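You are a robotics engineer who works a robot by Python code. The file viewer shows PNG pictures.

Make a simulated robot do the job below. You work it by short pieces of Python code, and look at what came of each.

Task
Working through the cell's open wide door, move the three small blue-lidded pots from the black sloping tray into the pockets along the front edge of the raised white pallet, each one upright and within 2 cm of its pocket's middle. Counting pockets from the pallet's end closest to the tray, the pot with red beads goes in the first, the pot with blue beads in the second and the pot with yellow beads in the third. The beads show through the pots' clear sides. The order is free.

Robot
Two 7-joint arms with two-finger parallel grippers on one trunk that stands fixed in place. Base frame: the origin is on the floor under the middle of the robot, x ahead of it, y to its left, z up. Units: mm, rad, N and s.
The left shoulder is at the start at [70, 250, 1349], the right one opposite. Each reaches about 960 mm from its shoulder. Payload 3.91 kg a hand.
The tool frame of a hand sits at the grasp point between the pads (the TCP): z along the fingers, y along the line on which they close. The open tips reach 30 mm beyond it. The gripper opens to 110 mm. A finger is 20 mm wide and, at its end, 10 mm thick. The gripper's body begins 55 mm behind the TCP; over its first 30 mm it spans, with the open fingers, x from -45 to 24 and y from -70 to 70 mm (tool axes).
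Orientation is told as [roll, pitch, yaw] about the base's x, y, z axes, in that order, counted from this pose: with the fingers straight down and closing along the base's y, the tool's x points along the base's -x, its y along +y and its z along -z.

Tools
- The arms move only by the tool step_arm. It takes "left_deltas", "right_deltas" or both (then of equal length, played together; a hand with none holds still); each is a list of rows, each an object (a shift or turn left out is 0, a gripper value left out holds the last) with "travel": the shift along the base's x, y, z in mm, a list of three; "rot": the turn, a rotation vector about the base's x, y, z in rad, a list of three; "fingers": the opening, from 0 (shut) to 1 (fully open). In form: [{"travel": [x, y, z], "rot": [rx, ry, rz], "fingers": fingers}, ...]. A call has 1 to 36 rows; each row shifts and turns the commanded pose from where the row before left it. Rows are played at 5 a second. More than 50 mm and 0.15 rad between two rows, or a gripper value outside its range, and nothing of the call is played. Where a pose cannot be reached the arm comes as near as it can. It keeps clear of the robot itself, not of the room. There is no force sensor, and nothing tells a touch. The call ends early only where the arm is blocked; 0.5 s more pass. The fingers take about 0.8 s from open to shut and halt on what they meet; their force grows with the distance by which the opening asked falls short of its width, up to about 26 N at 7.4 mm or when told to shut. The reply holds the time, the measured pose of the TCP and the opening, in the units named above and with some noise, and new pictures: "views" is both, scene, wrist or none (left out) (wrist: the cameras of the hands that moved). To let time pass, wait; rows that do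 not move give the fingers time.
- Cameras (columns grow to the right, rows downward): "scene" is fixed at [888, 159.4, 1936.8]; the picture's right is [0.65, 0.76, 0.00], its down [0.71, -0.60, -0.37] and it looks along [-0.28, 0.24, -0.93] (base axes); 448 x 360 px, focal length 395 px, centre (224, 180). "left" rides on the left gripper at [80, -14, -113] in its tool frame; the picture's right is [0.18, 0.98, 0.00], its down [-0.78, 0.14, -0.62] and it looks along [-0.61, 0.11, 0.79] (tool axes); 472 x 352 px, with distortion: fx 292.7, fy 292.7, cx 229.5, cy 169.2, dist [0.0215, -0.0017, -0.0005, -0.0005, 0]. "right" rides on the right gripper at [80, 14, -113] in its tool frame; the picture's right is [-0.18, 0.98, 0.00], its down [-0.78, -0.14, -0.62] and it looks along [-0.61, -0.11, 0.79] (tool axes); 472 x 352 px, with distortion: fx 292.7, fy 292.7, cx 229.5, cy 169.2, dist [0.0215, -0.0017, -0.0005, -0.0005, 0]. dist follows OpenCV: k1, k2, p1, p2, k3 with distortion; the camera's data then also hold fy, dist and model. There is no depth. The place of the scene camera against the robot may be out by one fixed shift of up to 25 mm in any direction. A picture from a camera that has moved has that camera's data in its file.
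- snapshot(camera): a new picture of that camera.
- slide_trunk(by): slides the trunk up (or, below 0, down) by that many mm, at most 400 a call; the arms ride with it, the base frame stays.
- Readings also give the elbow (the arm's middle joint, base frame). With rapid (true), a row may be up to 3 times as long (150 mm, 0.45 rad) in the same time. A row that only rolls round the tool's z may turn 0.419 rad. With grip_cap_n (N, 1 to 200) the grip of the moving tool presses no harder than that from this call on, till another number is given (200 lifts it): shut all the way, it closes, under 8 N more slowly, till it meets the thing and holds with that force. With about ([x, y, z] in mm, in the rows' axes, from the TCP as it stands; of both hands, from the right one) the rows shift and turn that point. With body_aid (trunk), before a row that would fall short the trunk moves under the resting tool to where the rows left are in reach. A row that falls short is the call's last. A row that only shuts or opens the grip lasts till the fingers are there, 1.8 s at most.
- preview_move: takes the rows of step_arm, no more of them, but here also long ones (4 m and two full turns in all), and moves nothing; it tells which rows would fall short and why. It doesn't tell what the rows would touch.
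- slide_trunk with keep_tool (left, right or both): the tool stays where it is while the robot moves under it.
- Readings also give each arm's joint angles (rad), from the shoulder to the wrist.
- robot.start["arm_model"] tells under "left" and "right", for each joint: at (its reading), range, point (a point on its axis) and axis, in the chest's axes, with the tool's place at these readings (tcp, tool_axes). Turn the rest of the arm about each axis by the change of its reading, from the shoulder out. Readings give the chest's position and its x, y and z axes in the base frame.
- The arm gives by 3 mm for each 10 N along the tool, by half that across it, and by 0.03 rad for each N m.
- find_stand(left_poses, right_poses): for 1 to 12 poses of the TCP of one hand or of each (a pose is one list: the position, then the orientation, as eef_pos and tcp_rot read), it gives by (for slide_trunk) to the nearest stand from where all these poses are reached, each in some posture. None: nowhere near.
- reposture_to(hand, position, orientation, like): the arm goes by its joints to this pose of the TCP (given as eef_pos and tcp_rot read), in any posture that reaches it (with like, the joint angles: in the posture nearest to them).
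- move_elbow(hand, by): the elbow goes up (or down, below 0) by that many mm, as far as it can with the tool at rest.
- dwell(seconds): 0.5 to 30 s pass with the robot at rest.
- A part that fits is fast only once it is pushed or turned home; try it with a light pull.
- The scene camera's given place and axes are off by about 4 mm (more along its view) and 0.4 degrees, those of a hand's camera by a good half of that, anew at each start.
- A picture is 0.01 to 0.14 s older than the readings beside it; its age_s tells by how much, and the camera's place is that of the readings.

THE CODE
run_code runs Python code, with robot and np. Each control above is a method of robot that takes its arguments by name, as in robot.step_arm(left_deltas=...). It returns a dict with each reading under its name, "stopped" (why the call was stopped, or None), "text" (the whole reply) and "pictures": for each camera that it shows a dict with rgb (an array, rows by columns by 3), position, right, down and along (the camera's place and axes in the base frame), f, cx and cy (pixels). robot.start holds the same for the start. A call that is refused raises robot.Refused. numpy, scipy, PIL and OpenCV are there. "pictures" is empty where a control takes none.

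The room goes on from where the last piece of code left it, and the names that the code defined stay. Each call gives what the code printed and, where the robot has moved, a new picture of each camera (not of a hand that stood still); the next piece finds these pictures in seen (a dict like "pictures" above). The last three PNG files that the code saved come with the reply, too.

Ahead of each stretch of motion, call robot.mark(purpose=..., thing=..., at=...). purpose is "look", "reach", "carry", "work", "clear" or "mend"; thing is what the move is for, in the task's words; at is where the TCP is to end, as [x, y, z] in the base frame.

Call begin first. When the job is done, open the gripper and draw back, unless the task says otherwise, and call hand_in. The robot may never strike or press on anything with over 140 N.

Request:
begin()

```text
The code runs in /workdir/runs/start0.
clock: 0.0
left_eef_pos: [373.2, 404.2, 1323.9]
left_tcp_rot: [-0.004, 0.002, 0.0]
left_grip_width: 110.0
left_joint angles: [1.454, 1.433, -0.899, 2.232, -1.22, 2.009, -2.267]
left_elbow: [143.2, 642.7, 1350.1]
right_eef_pos: [500.0, 22.8, 1328.0]
right_tcp_rot: [0.0, 0.001, 0.001]
right_grip_width: 109.9
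right_joint angles: [1.81, 0.274, -1.4, 1.721, -1.306, 1.763, -1.649]
right_elbow: [447.3, -341.1, 1446.5]
trunk travel left (down, up): [-784.0, 156.0]
chest position: [5.5, 2.2, 1348.4]
chest axes: [[1.0, 0.0, -0.0033], [0.0, 1.0, -0.0016], [0.0033, 0.0016, 1.0]]
at 0 s; pictures: scene, right, left
```

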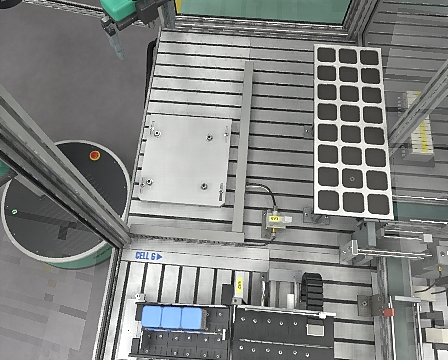

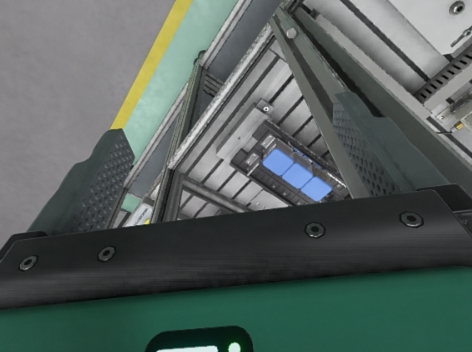

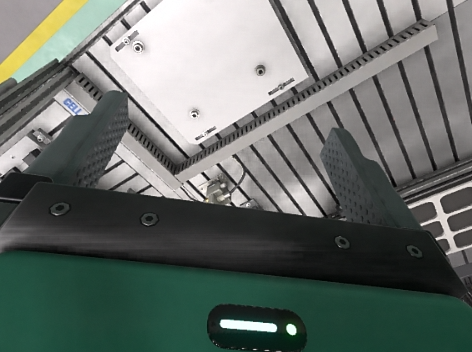

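```python
import numpy as np, cv2
from PIL import Image
s=robot.start
print(s.keys())
for k,v in s.items():
    if k!='pictures': print(k,v)
for k,p in s['pictures'].items():
    print(k,{a:b for a,b in p.items() if a!='rgb'})
def save(p,name,sc=3,crop=None):
    im=p['rgb'] if isinstance(p,dict) else p
    if crop: im=im[crop[1]:crop[3],crop[0]:crop[2]]
    im=cv2.resize(np.ascontiguousarray(im),None,fx=sc,fy=sc,interpolation=cv2.INTER_CUBIC)
    Image.fromarray(im).save(name)
for k,p in s['pictures'].items(): save(p,k+'.png')
```

```text
dict_keys(['stopped', 'text', 'clock', 'left_eef_pos', 'left_tcp_rot', 'left_grip_width', 'left_joint angles', 'left_elbow', 'right_eef_pos', 'right_tcp_rot', 'right_grip_width', 'right_joint angles', 'right_elbow', 'trunk travel left (down, up)', 'chest position', 'chest axes', 'pictures', 'arm_model'])
stopped None
text clock: 0.0
left_eef_pos: [373.2, 404.2, 1323.9]
left_tcp_rot: [-0.004, 0.002, 0.0]
left_grip_width: 110.0
left_joint angles: [1.454, 1.433, -0.899, 2.232, -1.22, 2.009, -2.267]
left_elbow: [143.2, 642.7, 1350.1]
right_eef_pos: [500.0, 22.8, 1328.0]
right_tcp_rot: [0.0, 0.001, 0.001]
right_grip_width: 109.9
right_joint angles: [1.81, 0.274, -1.4, 1.721, -1.306, 1.763, -1.649]
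right_elbow: [447.3, -341.1, 1446.5]
trunk travel left (down, up): [-784.0, 156.0]
chest position: [5.5, 2.2, 1348.4]
chest axes: [[1.0, 0.0, -0.0033], [0.0, 1.0, -0.0016], [0.0033, 0.0016, 1.0]]
clock 0.0
left_eef_pos [373.2, 404.2, 1323.9]
left_tcp_rot [-0.004, 0.002, 0.0]
left_grip_width 110.0
left_joint angles [1.454, 1.433, -0.899, 2.232, -1.22, 2.009, -2.267]
left_elbow [143.2, 642.7, 1350.1]
right_eef_pos [500.0, 22.8, 1328.0]
right_tcp_rot [0.0, 0.001, 0.001]
right_grip_width 109.9
right_joint angles [1.81, 0.274, -1.4, 1.721, -1.306, 1.763, -1.649]
right_elbow [447.3, -341.1, 1446.5]
trunk travel left (down, up) [-784.0, 156.0]
chest position [5.5, 2.2, 1348.4]
chest axes [[1.0, 0.0, -0.0033], [0.0, 1.0, -0.0016], [0.0033, 0.0016, 1.0]]
arm_model {'left': {'at': [1.45438, 1.43309, -0.89832, 2.2328, -1.21929, 2.00975, -2.26771], 'range': [[-1.15192, 2.96706], [-0.40143, 2.56563], [-2.56563, 2.56563], [0.03491, 2.51327], [-2.86234, 2.86234], [-2.00713, 2.00713], [-3.00197, 3.00197]], 'point': [[65.6, 172.2, 0.8], [65.6, 247.8, 0.9], [82.0, 366.7, -0.7], [137.0, 641.9, 6.0], [218.0, 574.0, 62.9], [363.6, 399.3, 170.5], [363.9, 399.3, 115.5]], 'axis': [[0.0, -1.0, -0.0016], [0.113, -0.0016, 0.9936], [-0.1364, -0.9906, 0.0139], [0.5247, -0.0842, -0.8471], [-0.5789, 0.6943, -0.4276], [0.7667, 0.642, 0.0046], [-0.0054, -0.0007, 1.0]], 'slides': [False, False, False, False, False, False, False], 'tcp': [364.7, 399.4, -19.5], 'tool_axes': [[-1.0, -0.0003, -0.0054], [-0.0003, 1.0, 0.0007], [0.0054, 0.0007, -1.0]]}, 'right': {'at': [1.81026, 0.27367, -1.40028, 1.72055, -1.30498, 1.76278, -1.64916], 'range': [[-1.15192, 2.96706], [-0.40143, 2.56563], [-2.56563, 2.56563], [0.03491, 2.51327], [-2.86234, 2.86234], [-2.00713, 2.00713], [-3.00197, 3.00197]], 'point': [[65.6, -176.6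, 0.3], [65.6, -252.2, 0.1], [177.8, -284.6, 27.9], [443.8, -341.5, 97.1], [471.9, -228.2, 125.3], [491.0, 18.0, 173.9], [491.3, 18.1, 118.9]], 'axis': [[0.0, -1.0, -0.0016], [0.2403, 0.0016, -0.9707], [0.9346, -0.2707, 0.2309], [-0.2814, -0.1649, 0.9453], [0.0759, 0.9782, 0.1933], [-0.9969, 0.0784, -0.0052], [0.0054, 0.0021, -1.0]], 'slides': [False, False, False, False, False, False, False], 'tcp': [492.0, 18.4, -16.1], 'tool_axes': [[-1.0, 0.0001, -0.0054], [0.0001, 1.0, 0.0021], [0.0054, 0.0021, -1.0]]}}
scene {'position': array([ 888. ,  159.4, 1936.8]), 'right': array([0.6493, 0.7605, 0.    ]), 'down': array([ 0.7079, -0.6044, -0.3655]), 'along': array([-0.2779,  0.2373, -0.9308]), 'f': 395.1, 'cx': 224.0, 'cy': 180.0, 'age_s': 0.033}
right {'position': array([ 420. ,   38. , 1441.7]), 'right': array([ 0.1778,  0.9841, -0.0012]), 'down': array([ 0.7761, -0.1394,  0.615 ]), 'along': array([ 0.605 , -0.1103, -0.7886]), 'f': 292.7, 'cx': 229.5, 'cy': 169.2, 'fy': 292.7, 'dist': array([ 0.0215, -0.0017, -0.0005, -0.0005,  0.    ]), 'model': 'radial', 'age_s': 0.025}
left {'position': array([ 293.2,  389.6, 1437.2]), 'right': array([-1.791e-01,  9.838e-01, -6.000e-04]), 'down': array([0.7761, 0.1417, 0.6144]), 'along': array([ 0.6046,  0.1096, -0.7889]), 'f': 292.7, 'cx': 229.5, 'cy': 169.2, 'fy': 292.7, 'dist': array([ 0.0215, -0.0017, -0.0005, -0.0005,  0.    ]), 'model': 'radial', 'age_s': 0.022}
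at 0 s; pictures: scene.png, right.png, left.png
```

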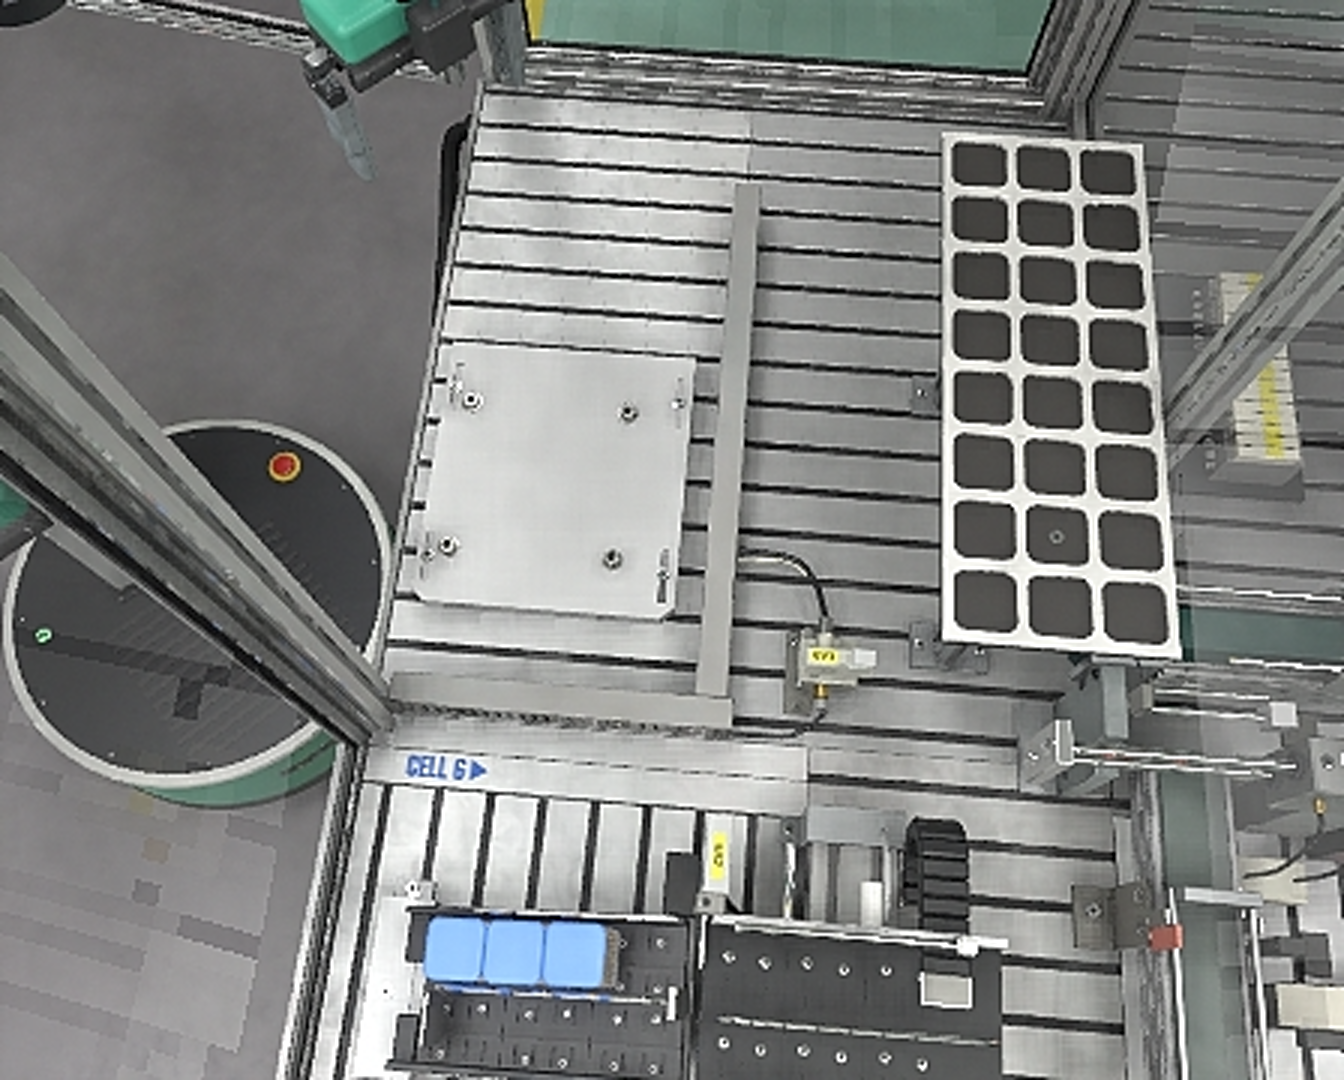

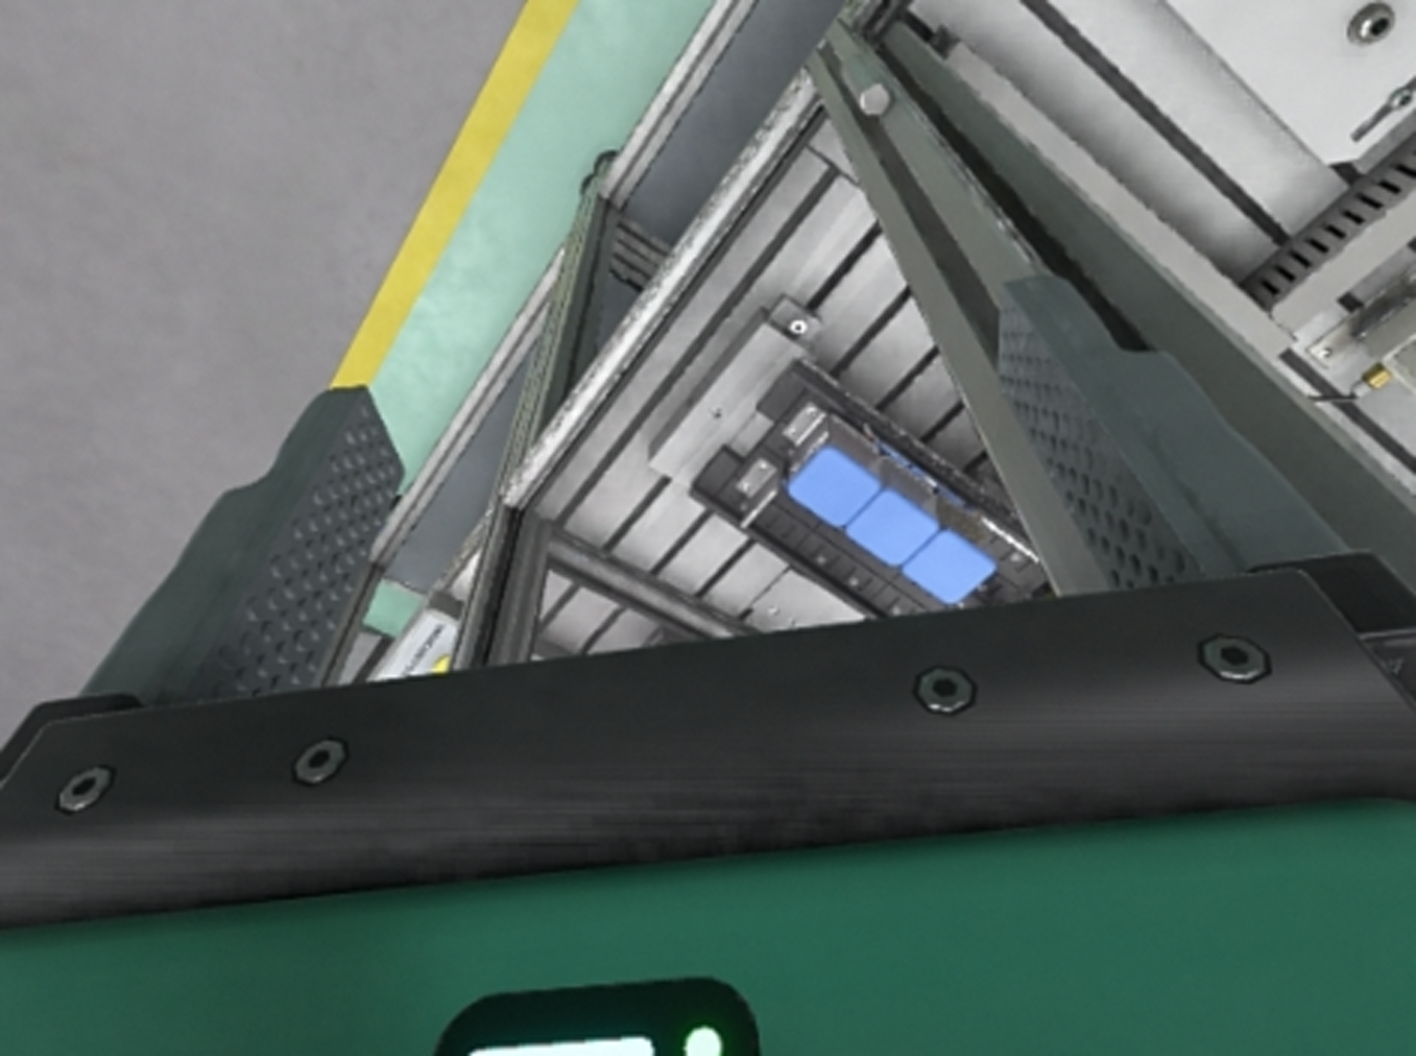

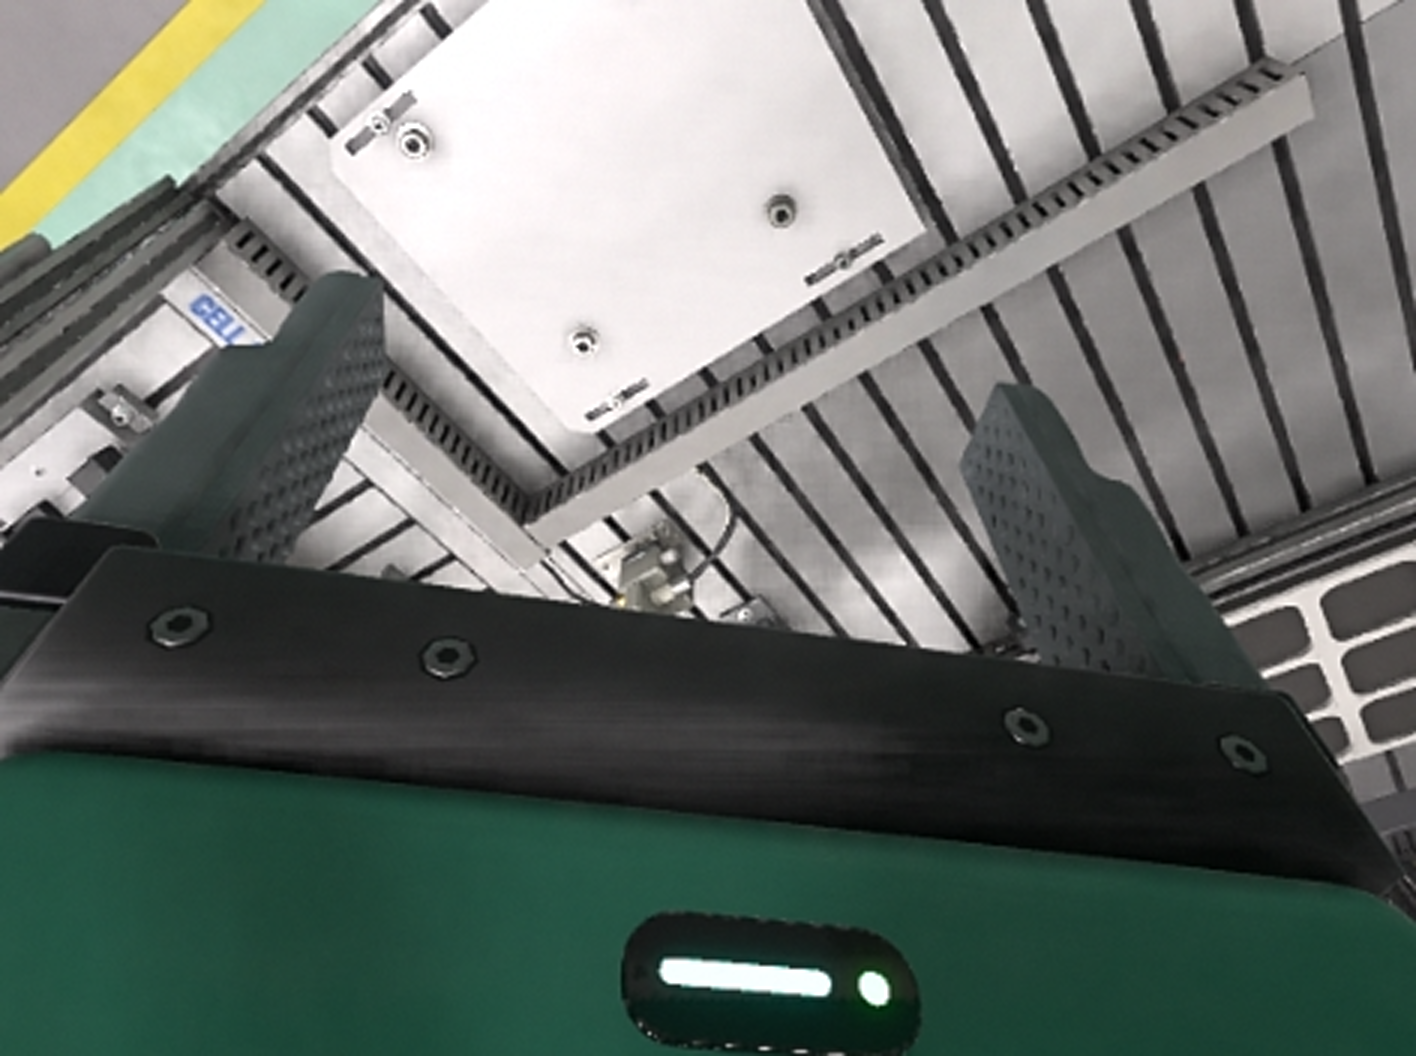

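```python
def ray(p,u,v):
    if 'dist' in p:
        K=np.array([[p['f'],0,p['cx']],[0,p['fy'],p['cy']],[0,0,1]])
        x,y=cv2.undistortPoints(np.array([[[u,v]]],float),K,np.array(p['dist']))[0,0]
    else:
        x,y=(u-p['cx'])/p['f'],(v-p['cy'])/p['f']
    d=np.array(p['along'])+x*np.array(p['right'])+y*np.array(p['down'])
    return np.array(p['position'],float),d/np.linalg.norm(d)
def tri(*obs):
    A=np.zeros((3,3));b=np.zeros(3);rs=[]
    for p,u,v in obs:
        o,d=ray(p,u,v);M=np.eye(3)-np.outer(d,d);A+=M;b+=M@o;rs.append((o,d))
    X=np.linalg.solve(A,b)
    return X.round(1),[round(float(np.linalg.norm(np.cross(X-o,d))),1) for o,d in rs]
def onz(p,u,v,z):
    o,d=ray(p,u,v);return (o+d*(z-o[2])/d[2]).round(1)
def proj(p,X):
    X=np.atleast_2d(np.array(X,float))-p['position']
    c=np.stack([X@p['right'],X@p['down'],X@p['along']],1)
    x=c[:,0]/c[:,2];y=c[:,1]/c[:,2]
    if 'dist' in p:
        k1,k2,p1,p2,k3=p['dist'];r2=x*x+y*y;k=1+k1*r2+k2*r2*r2
        x,y=x*k+2*p1*x*y+p2*(r2+2*x*x),y*k+p1*(r2+2*y*y)+2*p2*x*y
    return np.stack([x*p['f']+p['cx'],y*p.get('fy',p['f'])+p['cy']],1)
P0=s['pictures'];S,R,L=P0['scene'],P0['right'],P0['left']
c=lambda a,k=3:(a+0.5)/k-0.5
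def t3(*obs): return tri(*[(p,c(u),c(v)) for p,u,v in obs])
print('pot1',t3((S,455,950),(R,832,486)))
print('pot2',t3((S,514,953),(R,892,527)))
print('pot3',t3((S,574,956),(R,948,567)))
print('screw tray',t3((S,415,888),(R,797,325),(L,121,412)))
print('bolt1',t3((S,448,546),(L,413,141),(R,1372,22)))
print('bolt2',t3((S,612,559),(L,583,341)))
print('bolt3',t3((S,628,412),(L,780,211)))
print('duct end',t3((S,760,186),(L,1312,117)))
print('gold',t3((S,822,692),(R,1378,376)))
save(S,'a.png',8,(110,260,260,360))
save(R,'b.png',8,(220,90,370,220))
save(S,'c.png',5,(280,20,448,260))
```

```text
pot1 (array([ 752.8,   64.1, 1006.3]), [2.6, 2.6])
pot2 (array([ 783.8,   97.3, 1016.3]), [3.1, 3.1])
pot3 (array([ 814.8,  129.6, 1025.8]), [2.8, 2.8])
screw tray (array([681.9,  59.5, 917.3]), [4.0, 3.5, 3.6])
bolt1 (array([ 487.1,  274.4, 1019.4]), [27.0, 56.4, 54.7])
bolt2 (array([563.5, 366.4, 923.8]), [2.6, 2.6])
bolt3 (array([458.4, 471.4, 928. ]), [1.5, 1.5])
duct end (array([356.7, 728.7, 949.7]), [0.5, 0.5])
gold (array([779. , 421.9, 937.8]), [1.0, 1.0])
at 0 s; pictures: a.png, b.png, c.png
```

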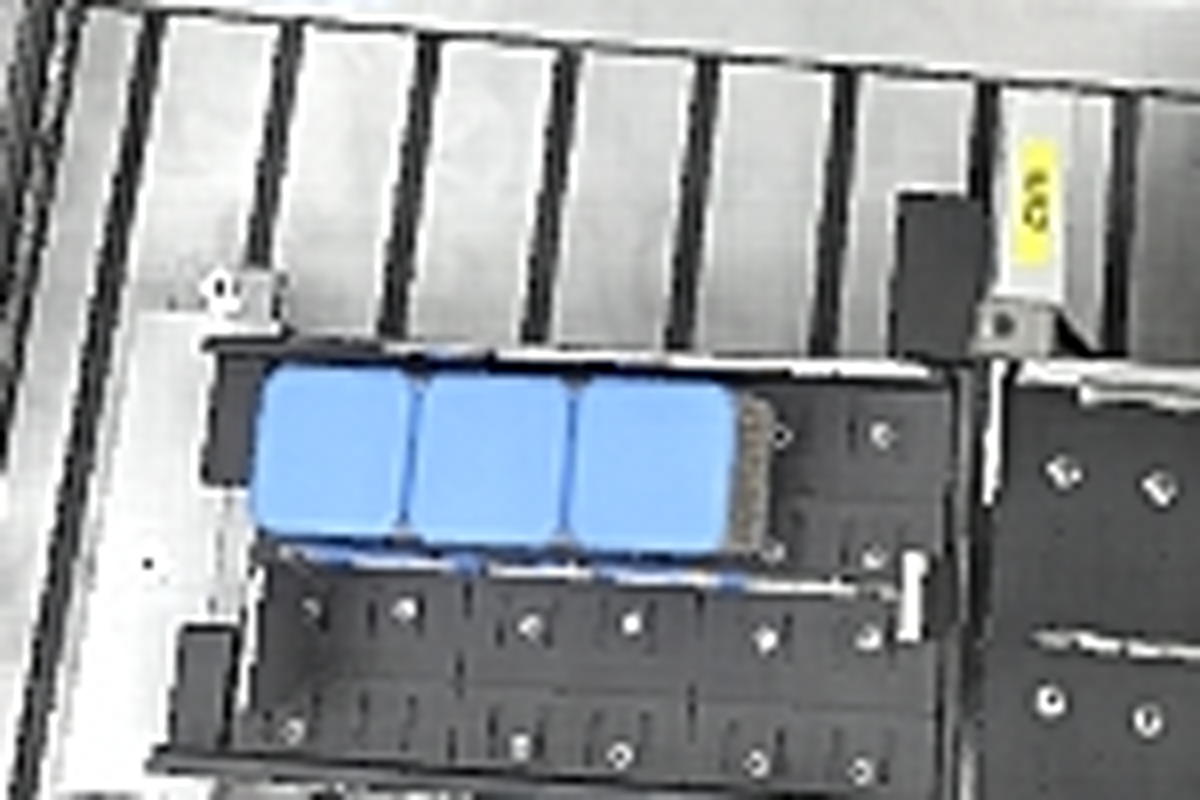

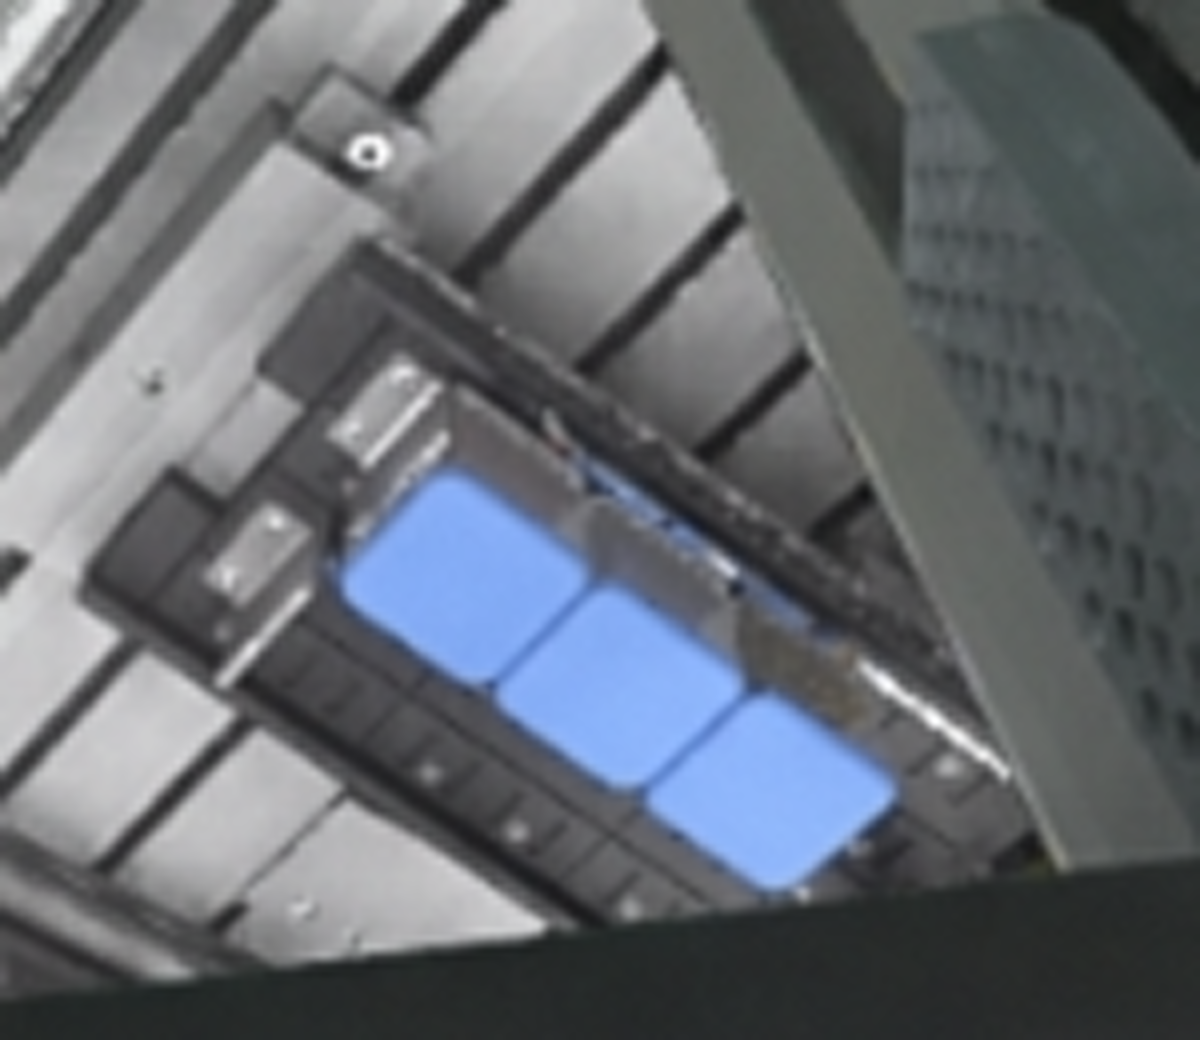

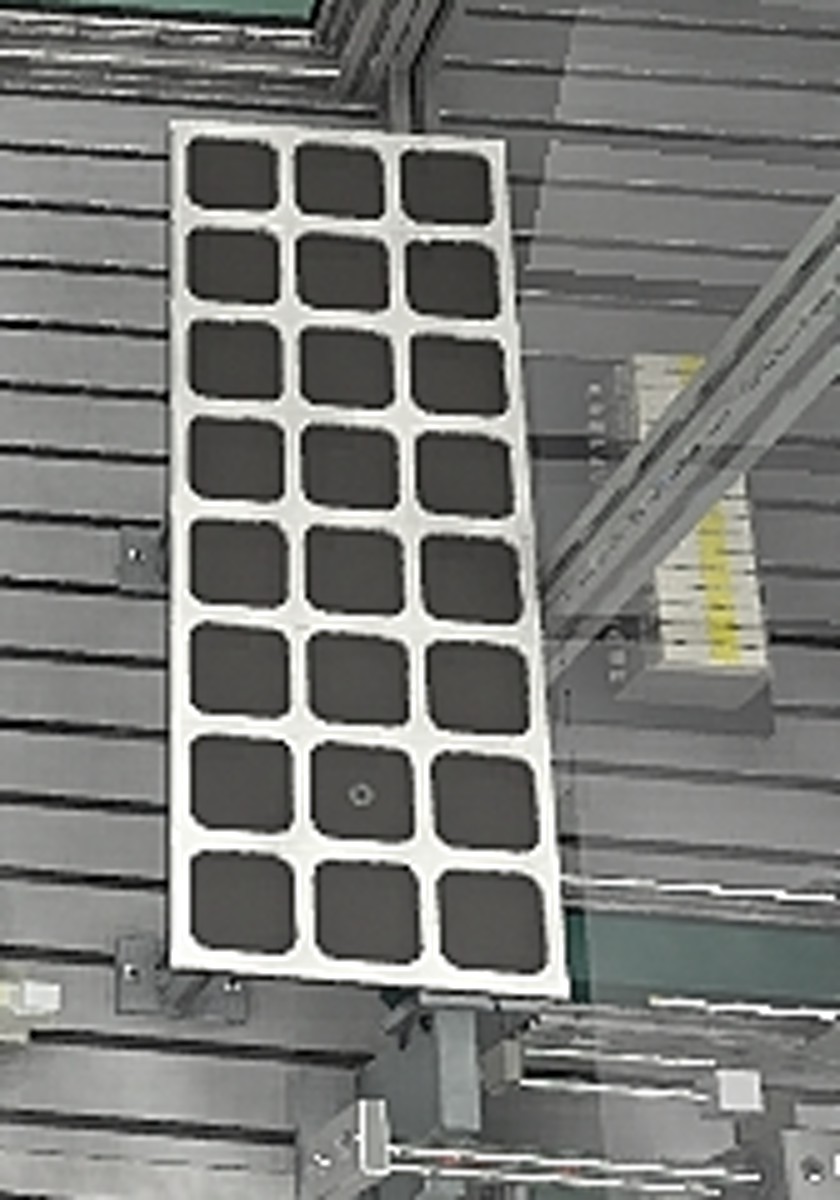

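```python
th=np.radians(45)
U=np.array([np.cos(th),np.sin(th),0]);V=np.array([-np.sin(th),np.cos(th),0]);Z=np.array([0,0,1.])
def toC(X): X=np.array(X,float);return np.array([X@U,X@V,X[2]]).round(1)
def toB(c): return c[0]*U+c[1]*V+c[2]*Z
def plan(p,z,name,ur=(250,1250),vr=(-750,500),k=1.0,step=100):
    us=np.arange(ur[0],ur[1],1/k);vs=np.arange(vr[1],vr[0],-1/k)
    uu,vv=np.meshgrid(us,vs)
    X=uu.reshape(-1,1)*U+vv.reshape(-1,1)*V+z*Z
    px=proj(p,X).reshape(*uu.shape,2).astype(np.float32)
    im=cv2.remap(np.ascontiguousarray(p['rgb']),px[...,0],px[...,1],cv2.INTER_CUBIC)
    for u in range(int(np.ceil(ur[0]/step))*step,ur[1],step):
        x=int((u-ur[0])*k);cv2.line(im,(x,0),(x,im.shape[0]),(255,0,0),1);cv2.putText(im,str(u),(x+2,12),0,0.45,(255,255,0),1)
    for v in range(int(np.ceil(vr[0]/step))*step,vr[1],step):
        y=int((vr[1]-v)*k);cv2.line(im,(0,y),(im.shape[1],y),(255,0,0),1);cv2.putText(im,str(v),(2,y-2),0,0.45,(255,255,0),1)
    Image.fromarray(im).save(name)
plan(S,910,'a.png');plan(L,910,'b.png');plan(R,910,'c.png',vr=(-1000,250))
for n in ['left_eef_pos','right_eef_pos','left_elbow','right_elbow']: print(n,toC(s[n]))
print(toC([70,250,1349]),toC([70,-250,1349]),toC(S['position']))
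for X in ([752.8,64.1,1006.3],[783.8,97.3,1016.3],[814.8,129.6,1025.8]): print(toC(X))
```

```text
left_eef_pos [ 549.7   21.9 1323.9]
right_eef_pos [ 369.7 -337.4 1328. ]
left_elbow [ 555.7  353.2 1350.1]
right_elbow [  75.1 -557.5 1446.5]
[ 226.3  127.3 1349. ] [-127.3 -226.3 1349. ] [ 740.6 -515.2 1936.8]
[ 577.6 -487.  1006.3]
[ 623.  -485.4 1016.3]
[ 667.8 -484.5 1025.8]
at 0 s; pictures: a.png, b.png, c.png
```

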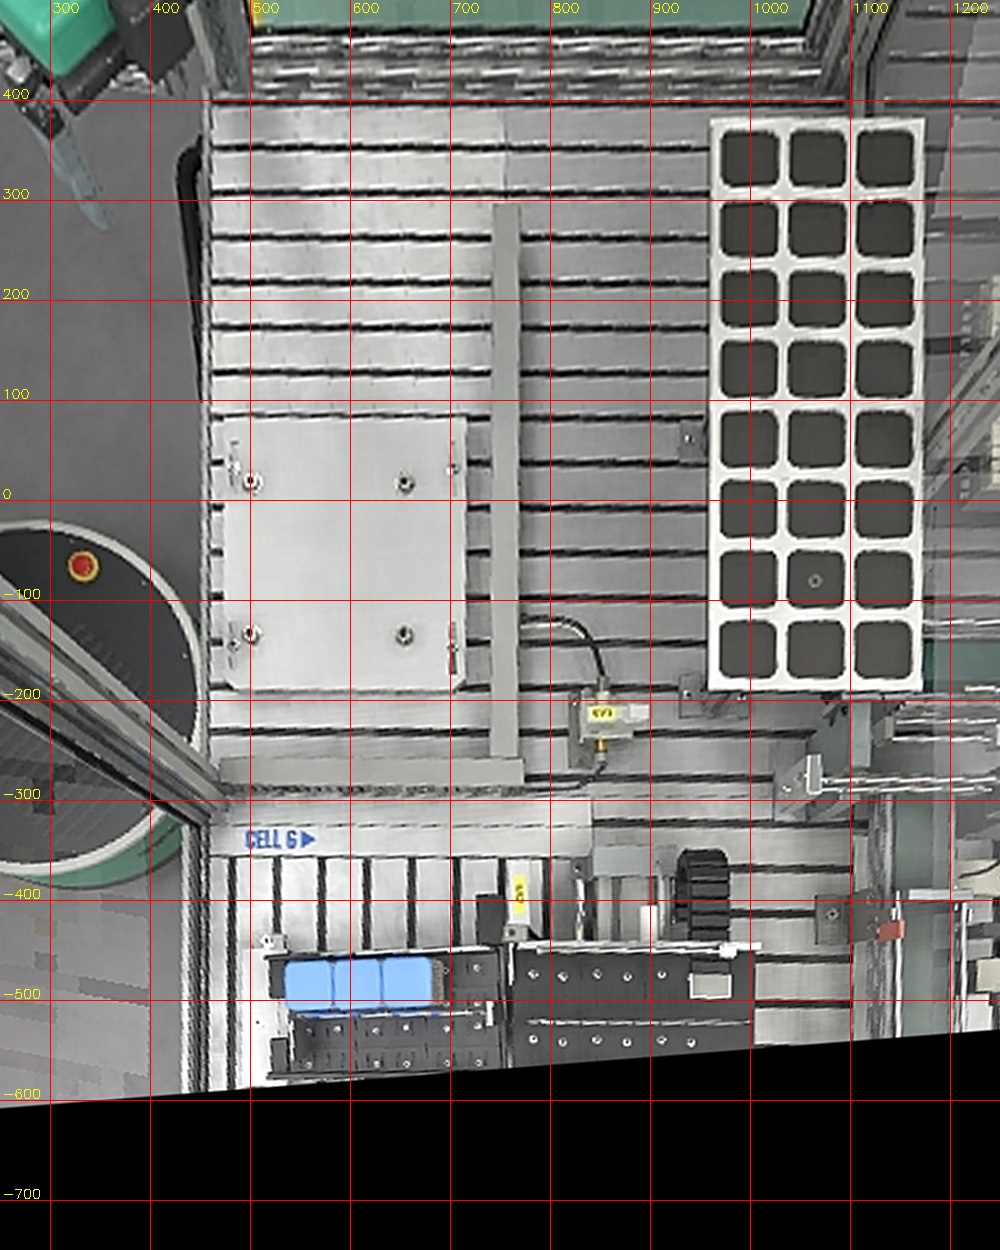

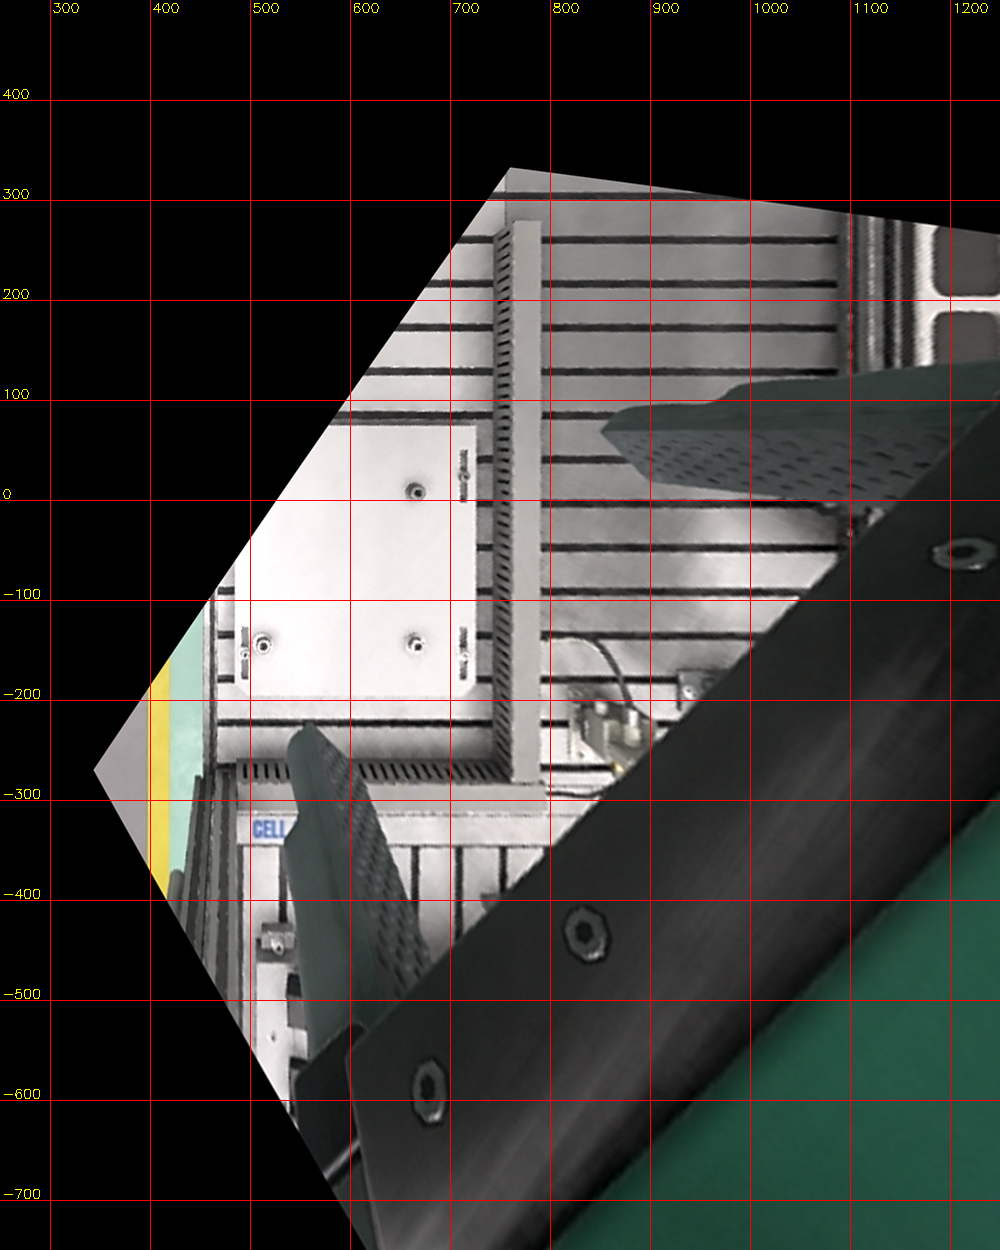

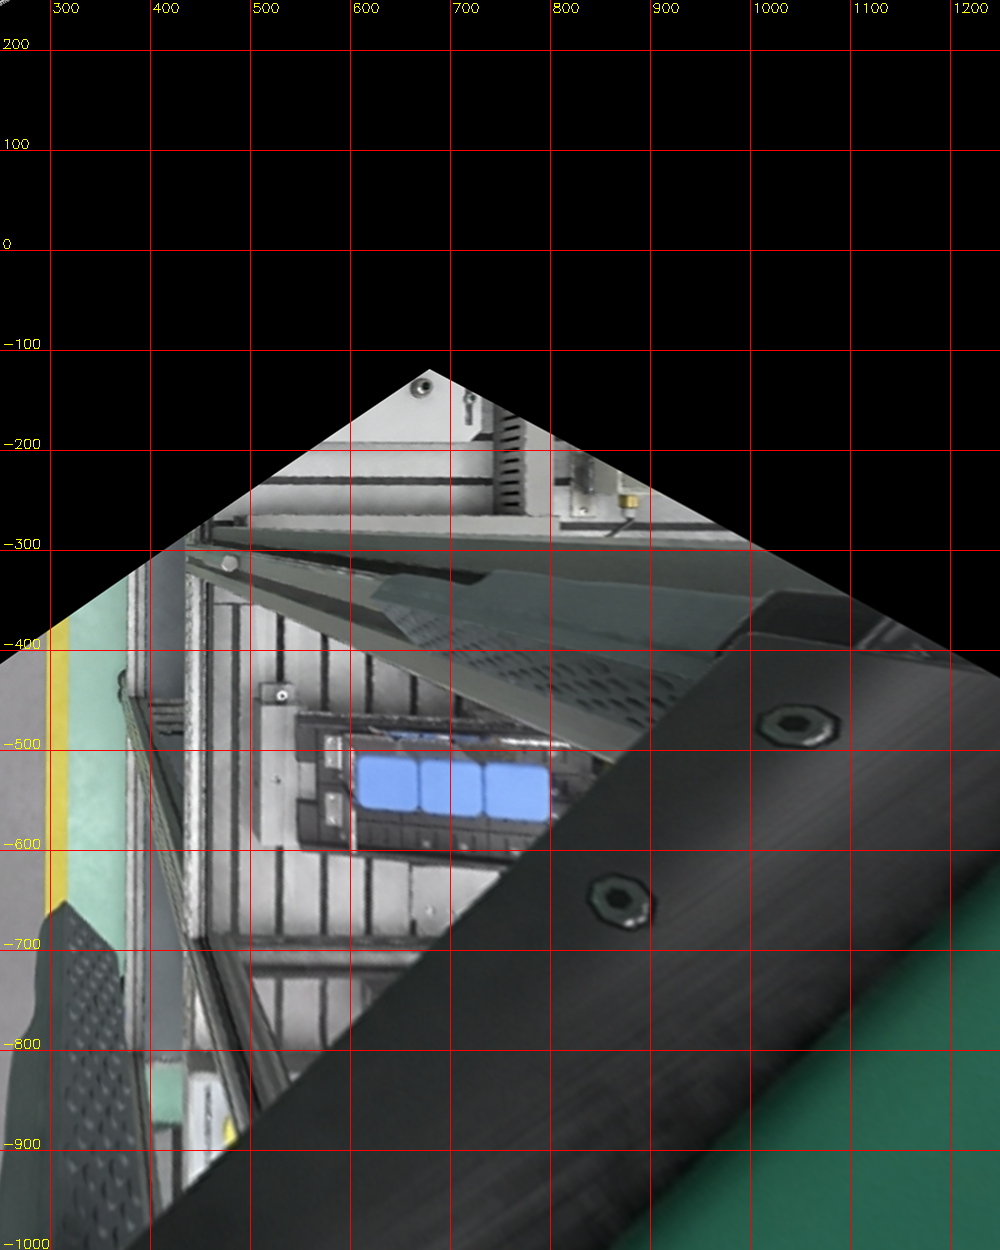

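```python
from scipy.spatial.transform import Rotation as Rot
from scipy.optimize import least_squares
AM=s['arm_model']['left']
q0=np.array(AM['at']);PT=np.array(AM['point']);AX=np.array(AM['axis']);AX/=np.linalg.norm(AX,axis=1)[:,None]
RNG=np.array(AM['range'])
def fk(q,chest=None,cax=None):
    chest=np.array(s['chest position'] if chest is None else chest);C=np.array(s['chest axes'] if cax is None else cax).T
    Rm=np.eye(3);t=np.zeros(3);pts=[]
    for i in range(7):
        pts.append(Rm@PT[i]+t)
        r=Rot.from_rotvec(AX[i]*(q[i]-q0[i])).as_matrix()
        t=Rm@(PT[i]-r@PT[i])+t;Rm=Rm@r
    tcp=Rm@np.array(AM['tcp'])+t;T=Rm@np.array(AM['tool_axes']).T
    return chest+C@tcp,C@T,np.array([chest+C@p for p in pts])
p,T,pts=fk(q0);print(p,T.round(3),pts.round(0))
for q4 in [0.035,0.1,0.2,0.3,0.4,0.5,0.6,0.8]:
    q=q0.copy();q[3]=q4;_,_,pp=fk(q);print(q4,np.linalg.norm(pp[5]-pp[1]).round(1))
save(L,'a.png',8,(380,150,472,280))
plan(S,1101,'b.png',ur=(850,1150),vr=(-320,260),k=2,step=50)
plan(L,1101,'c.png',ur=(850,1150),vr=(-320,260),k=2,step=50)
```

```text
[ 370.13565  401.5688  1327.05745] [[-1.    -0.     0.002]
 [-0.     1.    -0.001]
 [-0.002 -0.001 -1.   ]] [[  71.  174. 1349.]
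 [  71.  250. 1349.]
 [  87.  369. 1347.]
 [ 143.  644. 1353.]
 [ 224.  576. 1410.]
 [ 370.  402. 1517.]
 [ 370.  402. 1462.]]
0.035 770.6
0.1 771.0
0.2 770.2
0.3 767.3
0.4 762.6
0.5 756.0
0.6 747.5
0.8 724.9
at 0 s; pictures: a.png, b.png, c.png
```

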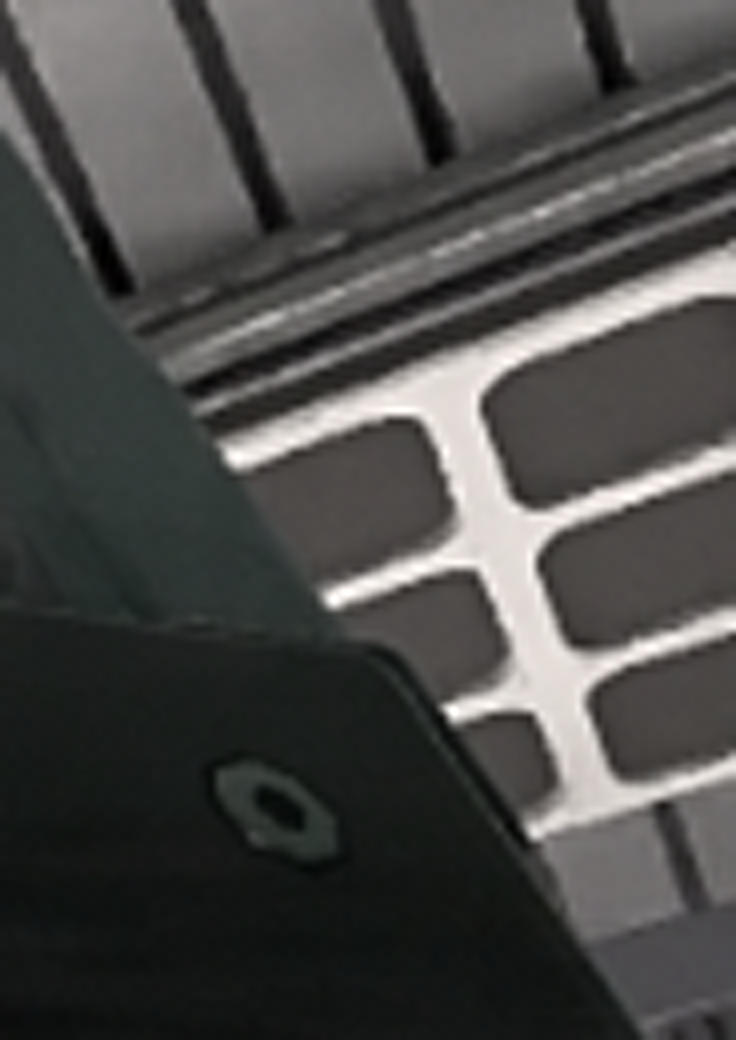

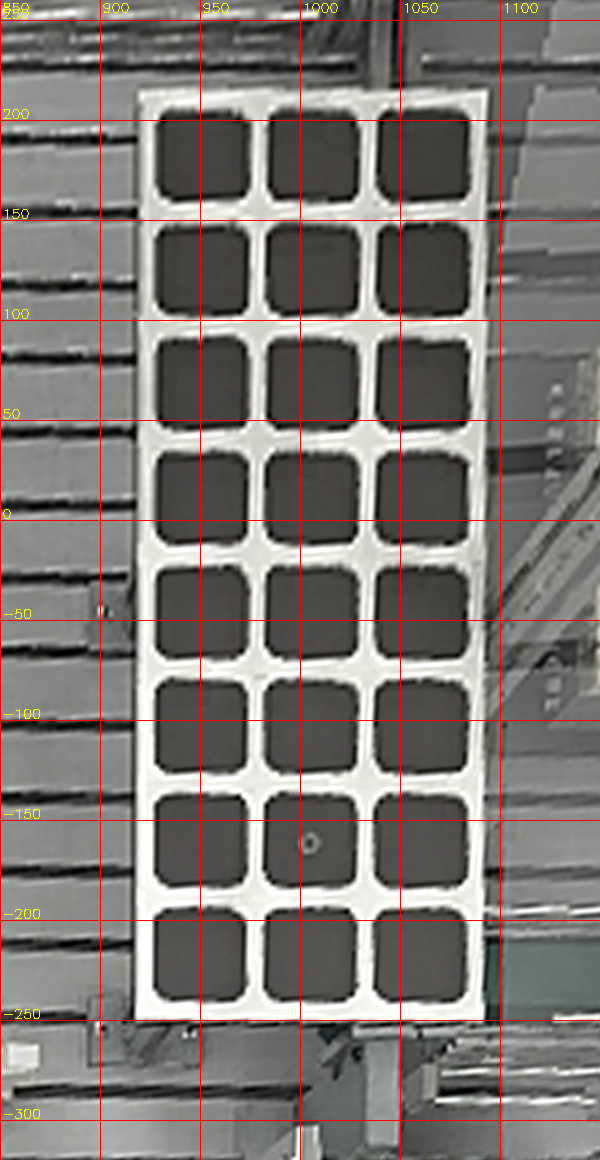

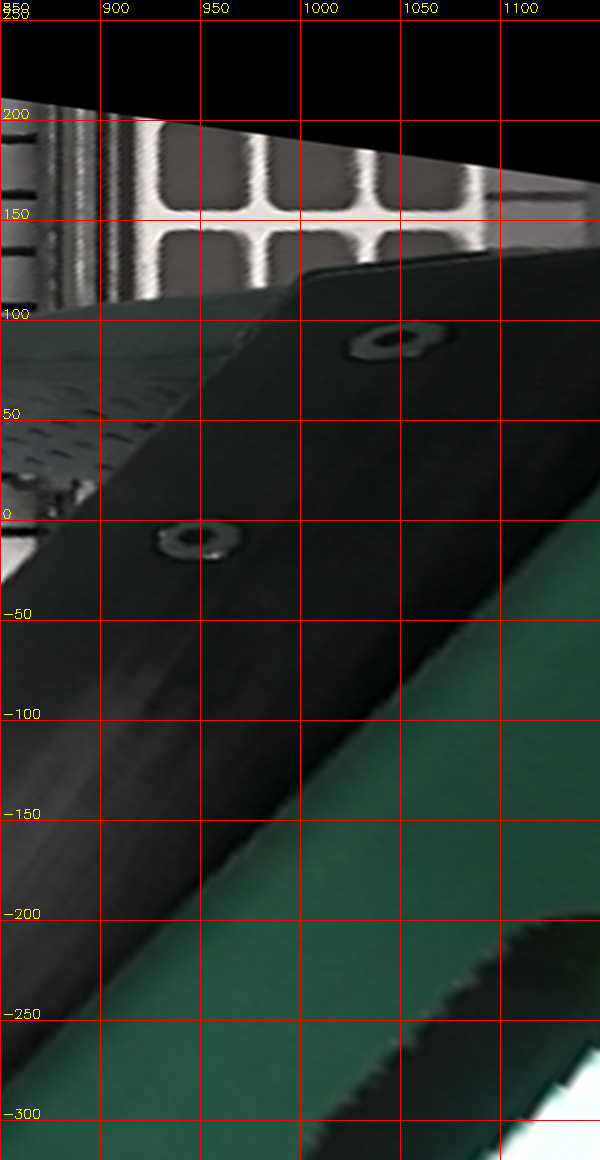

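```python
R0=np.diag([-1.,1,-1])
def RC(yaw,tilt):
    # yaw in deg about base z; tilt in deg: wrist leans to the tool's -x side
    Rz=Rot.from_euler('z',yaw,degrees=True).as_matrix()
    return Rz@Rot.from_euler('y',tilt,degrees=True).as_matrix()@R0
def rpy(Rm): return Rot.from_matrix(Rm@R0.T).as_euler('xyz')
def fromrpy(a): return Rot.from_euler('xyz',a).as_matrix()@R0
print((RC(45,20)[:,2]@np.array([U,V,Z]).T).round(2),(RC(135,20)[:,2]@np.array([U,V,Z]).T).round(2))
def pose(c,yaw,t): return list(map(float,toB(c)))+list(map(float,rpy(RC(yaw,t))))
for nm,c_,yaw,ts in [('pk1',(950,-217,1150),135,[20,25,30,35,40]),('pk2',(950,-160,1150),135,[0,10,15,20,25,30]),('pk3',(950,-103,1150),135,[0,5,12,20]),
   ('p3',(668,-485,1026),45,[-12,-5,0,5,10,15]),('p2',(623,-485,1016),45,[0,5,10,15,20]),('p1',(578,-486,1006),45,[0,10,15,20,25,30])]:
    for t in ts:
        w=toB(c_)-190*RC(yaw,t)[:,2]
        r=robot.find_stand(left_poses=[pose(c_,yaw,t)])
        print(nm,t,toC(w),np.linalg.norm((w-[72,251,0])[:2]).round(0),r['text'][:150].replace('\n',' | '))
```

```text
[-0.34 -0.   -0.94] [-0.   -0.34 -0.94]
pk1 20 [ 950.  -152.  1328.5] 774.0 by: None
pk1 25 [ 950.  -136.7 1322.2] 768.0 by: None
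pk1 30 [ 950.  -122.  1314.5] 763.0 by: None
pk1 35 [ 950.  -108.  1305.6] 759.0 by: None
pk1 40 [ 950.   -94.9 1295.5] 755.0 by: None
pk2 0 [ 950. -160. 1340.] 776.0 by: None
pk2 10 [ 950.  -127.  1337.1] 765.0 by: None
pk2 15 [ 950.  -110.8 1333.5] 760.0 by: None
pk2 20 [ 950.   -95.  1328.5] 755.0 by: None
pk2 25 [ 950.   -79.7 1322.2] 751.0 by: None
pk2 30 [ 950.   -65.  1314.5] 747.0 by: None
pk3 0 [ 950. -103. 1340.] 757.0 by: None
pk3 5 [ 950.   -86.4 1339.3] 752.0 by: None
pk3 12 [ 950.   -63.5 1335.8] 746.0 by: None
pk3 20 [ 950.   -38.  1328.5] 740.0 by: None
p3 -12 [ 628.5 -485.  1211.8] 731.0 by: None
p3 -5 [ 651.4 -485.  1215.3] 744.0 by: None
p3 0 [ 668. -485. 1216.] 753.0 by: None
p3 5 [ 684.6 -485.  1215.3] 763.0 by: None
p3 10 [ 701.  -485.  1213.1] 773.0 by: None
p3 15 [ 717.2 -485.  1209.5] 783.0 by: None
p2 0 [ 623. -485. 1206.] 728.0 by: -100.0
p2 5 [ 639.6 -485.  1205.3] 737.0 by: None
p2 10 [ 656.  -485.  1203.1] 746.0 by: None
p2 15 [ 672.2 -485.  1199.5] 756.0 by: None
p2 20 [ 688.  -485.  1194.5] 765.0 by: None
p1 0 [ 578. -486. 1196.] 705.0 by: -100.0
p1 10 [ 611.  -486.  1193.1] 722.0 by: -100.0
p1 15 [ 627.2 -486.  1189.5] 731.0 by: None
p1 20 [ 643.  -486.  1184.5] 740.0 by: None
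p1 25 [ 658.3 -486.  1178.2] 748.0 by: None
p1 30 [ 673.  -486.  1170.5] 757.0 by: None
at 0 s; pictures: scene
```

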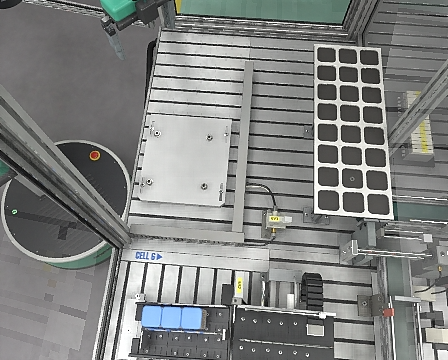

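```python
cur=dict(p=np.array(s['left_eef_pos']),R=fromrpy(s['left_tcp_rot']))
def longrows(wps,p=None,Rm=None):
    p=cur['p'] if p is None else p;Rm=cur['R'] if Rm is None else Rm;rows=[]
    for c_,Rn in wps:
        pn=toB(c_);rows.append({'travel':list(map(float,pn-p)),'rot':list(map(float,Rot.from_matrix(Rn@Rm.T).as_rotvec()))});p,Rm=pn,Rn
    return rows
r=robot.preview_move(left_deltas=longrows([((800,-150,1250),RC(90,20)),((950,-217,1150),RC(135,35))]))
print(r)
for nm,c_,yaw,ts in [('pk1',(950,-217,1150),135,[25,30,35,40,50]),('pk2',(950,-160,1150),135,[10,15,20,25,30,40]),('pk3',(950,-103,1150),135,[0,5,12,20,30]),
   ('p3',(668,-485,1026),45,[-20,-12,-5,0,5])]:
    for t in ts:
        r=robot.preview_move(left_deltas=longrows([((750,-200,1250),RC(yaw,t)),(c_,RC(yaw,t))]))
        print(nm,t,r['text'][:400].replace('\n',' | '))
```

```text
{'stopped': None, 'text': 'every row is in reach', 'every row is in reach': '', 'pictures': {}}
pk1 25 every row is in reach
pk1 30 every row is in reach
pk1 35 every row is in reach
pk1 40 every row is in reach
pk1 50 every row is in reach
pk2 10 every row is in reach
pk2 15 every row is in reach
pk2 20 every row is in reach
pk2 25 every row is in reach
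pk2 30 every row is in reach
pk2 40 every row is in reach
pk3 0 every row is in reach
pk3 5 every row is in reach
pk3 12 every row is in reach
pk3 20 every row is in reach
pk3 30 every row is in reach
p3 -20 every row is in reach
p3 -12 every row is in reach
p3 -5 every row is in reach
p3 0 every row is in reach
p3 5 left hand would fall short: row 2 (row 2: the arm is stretched; short by 8.0 mm and 0.0 rad; the last pose is in reach with the trunk moved by -50.0 mm; with body_aid the robot looks for a place from which the rows are in reach)
at 0 s; pictures: scene
```

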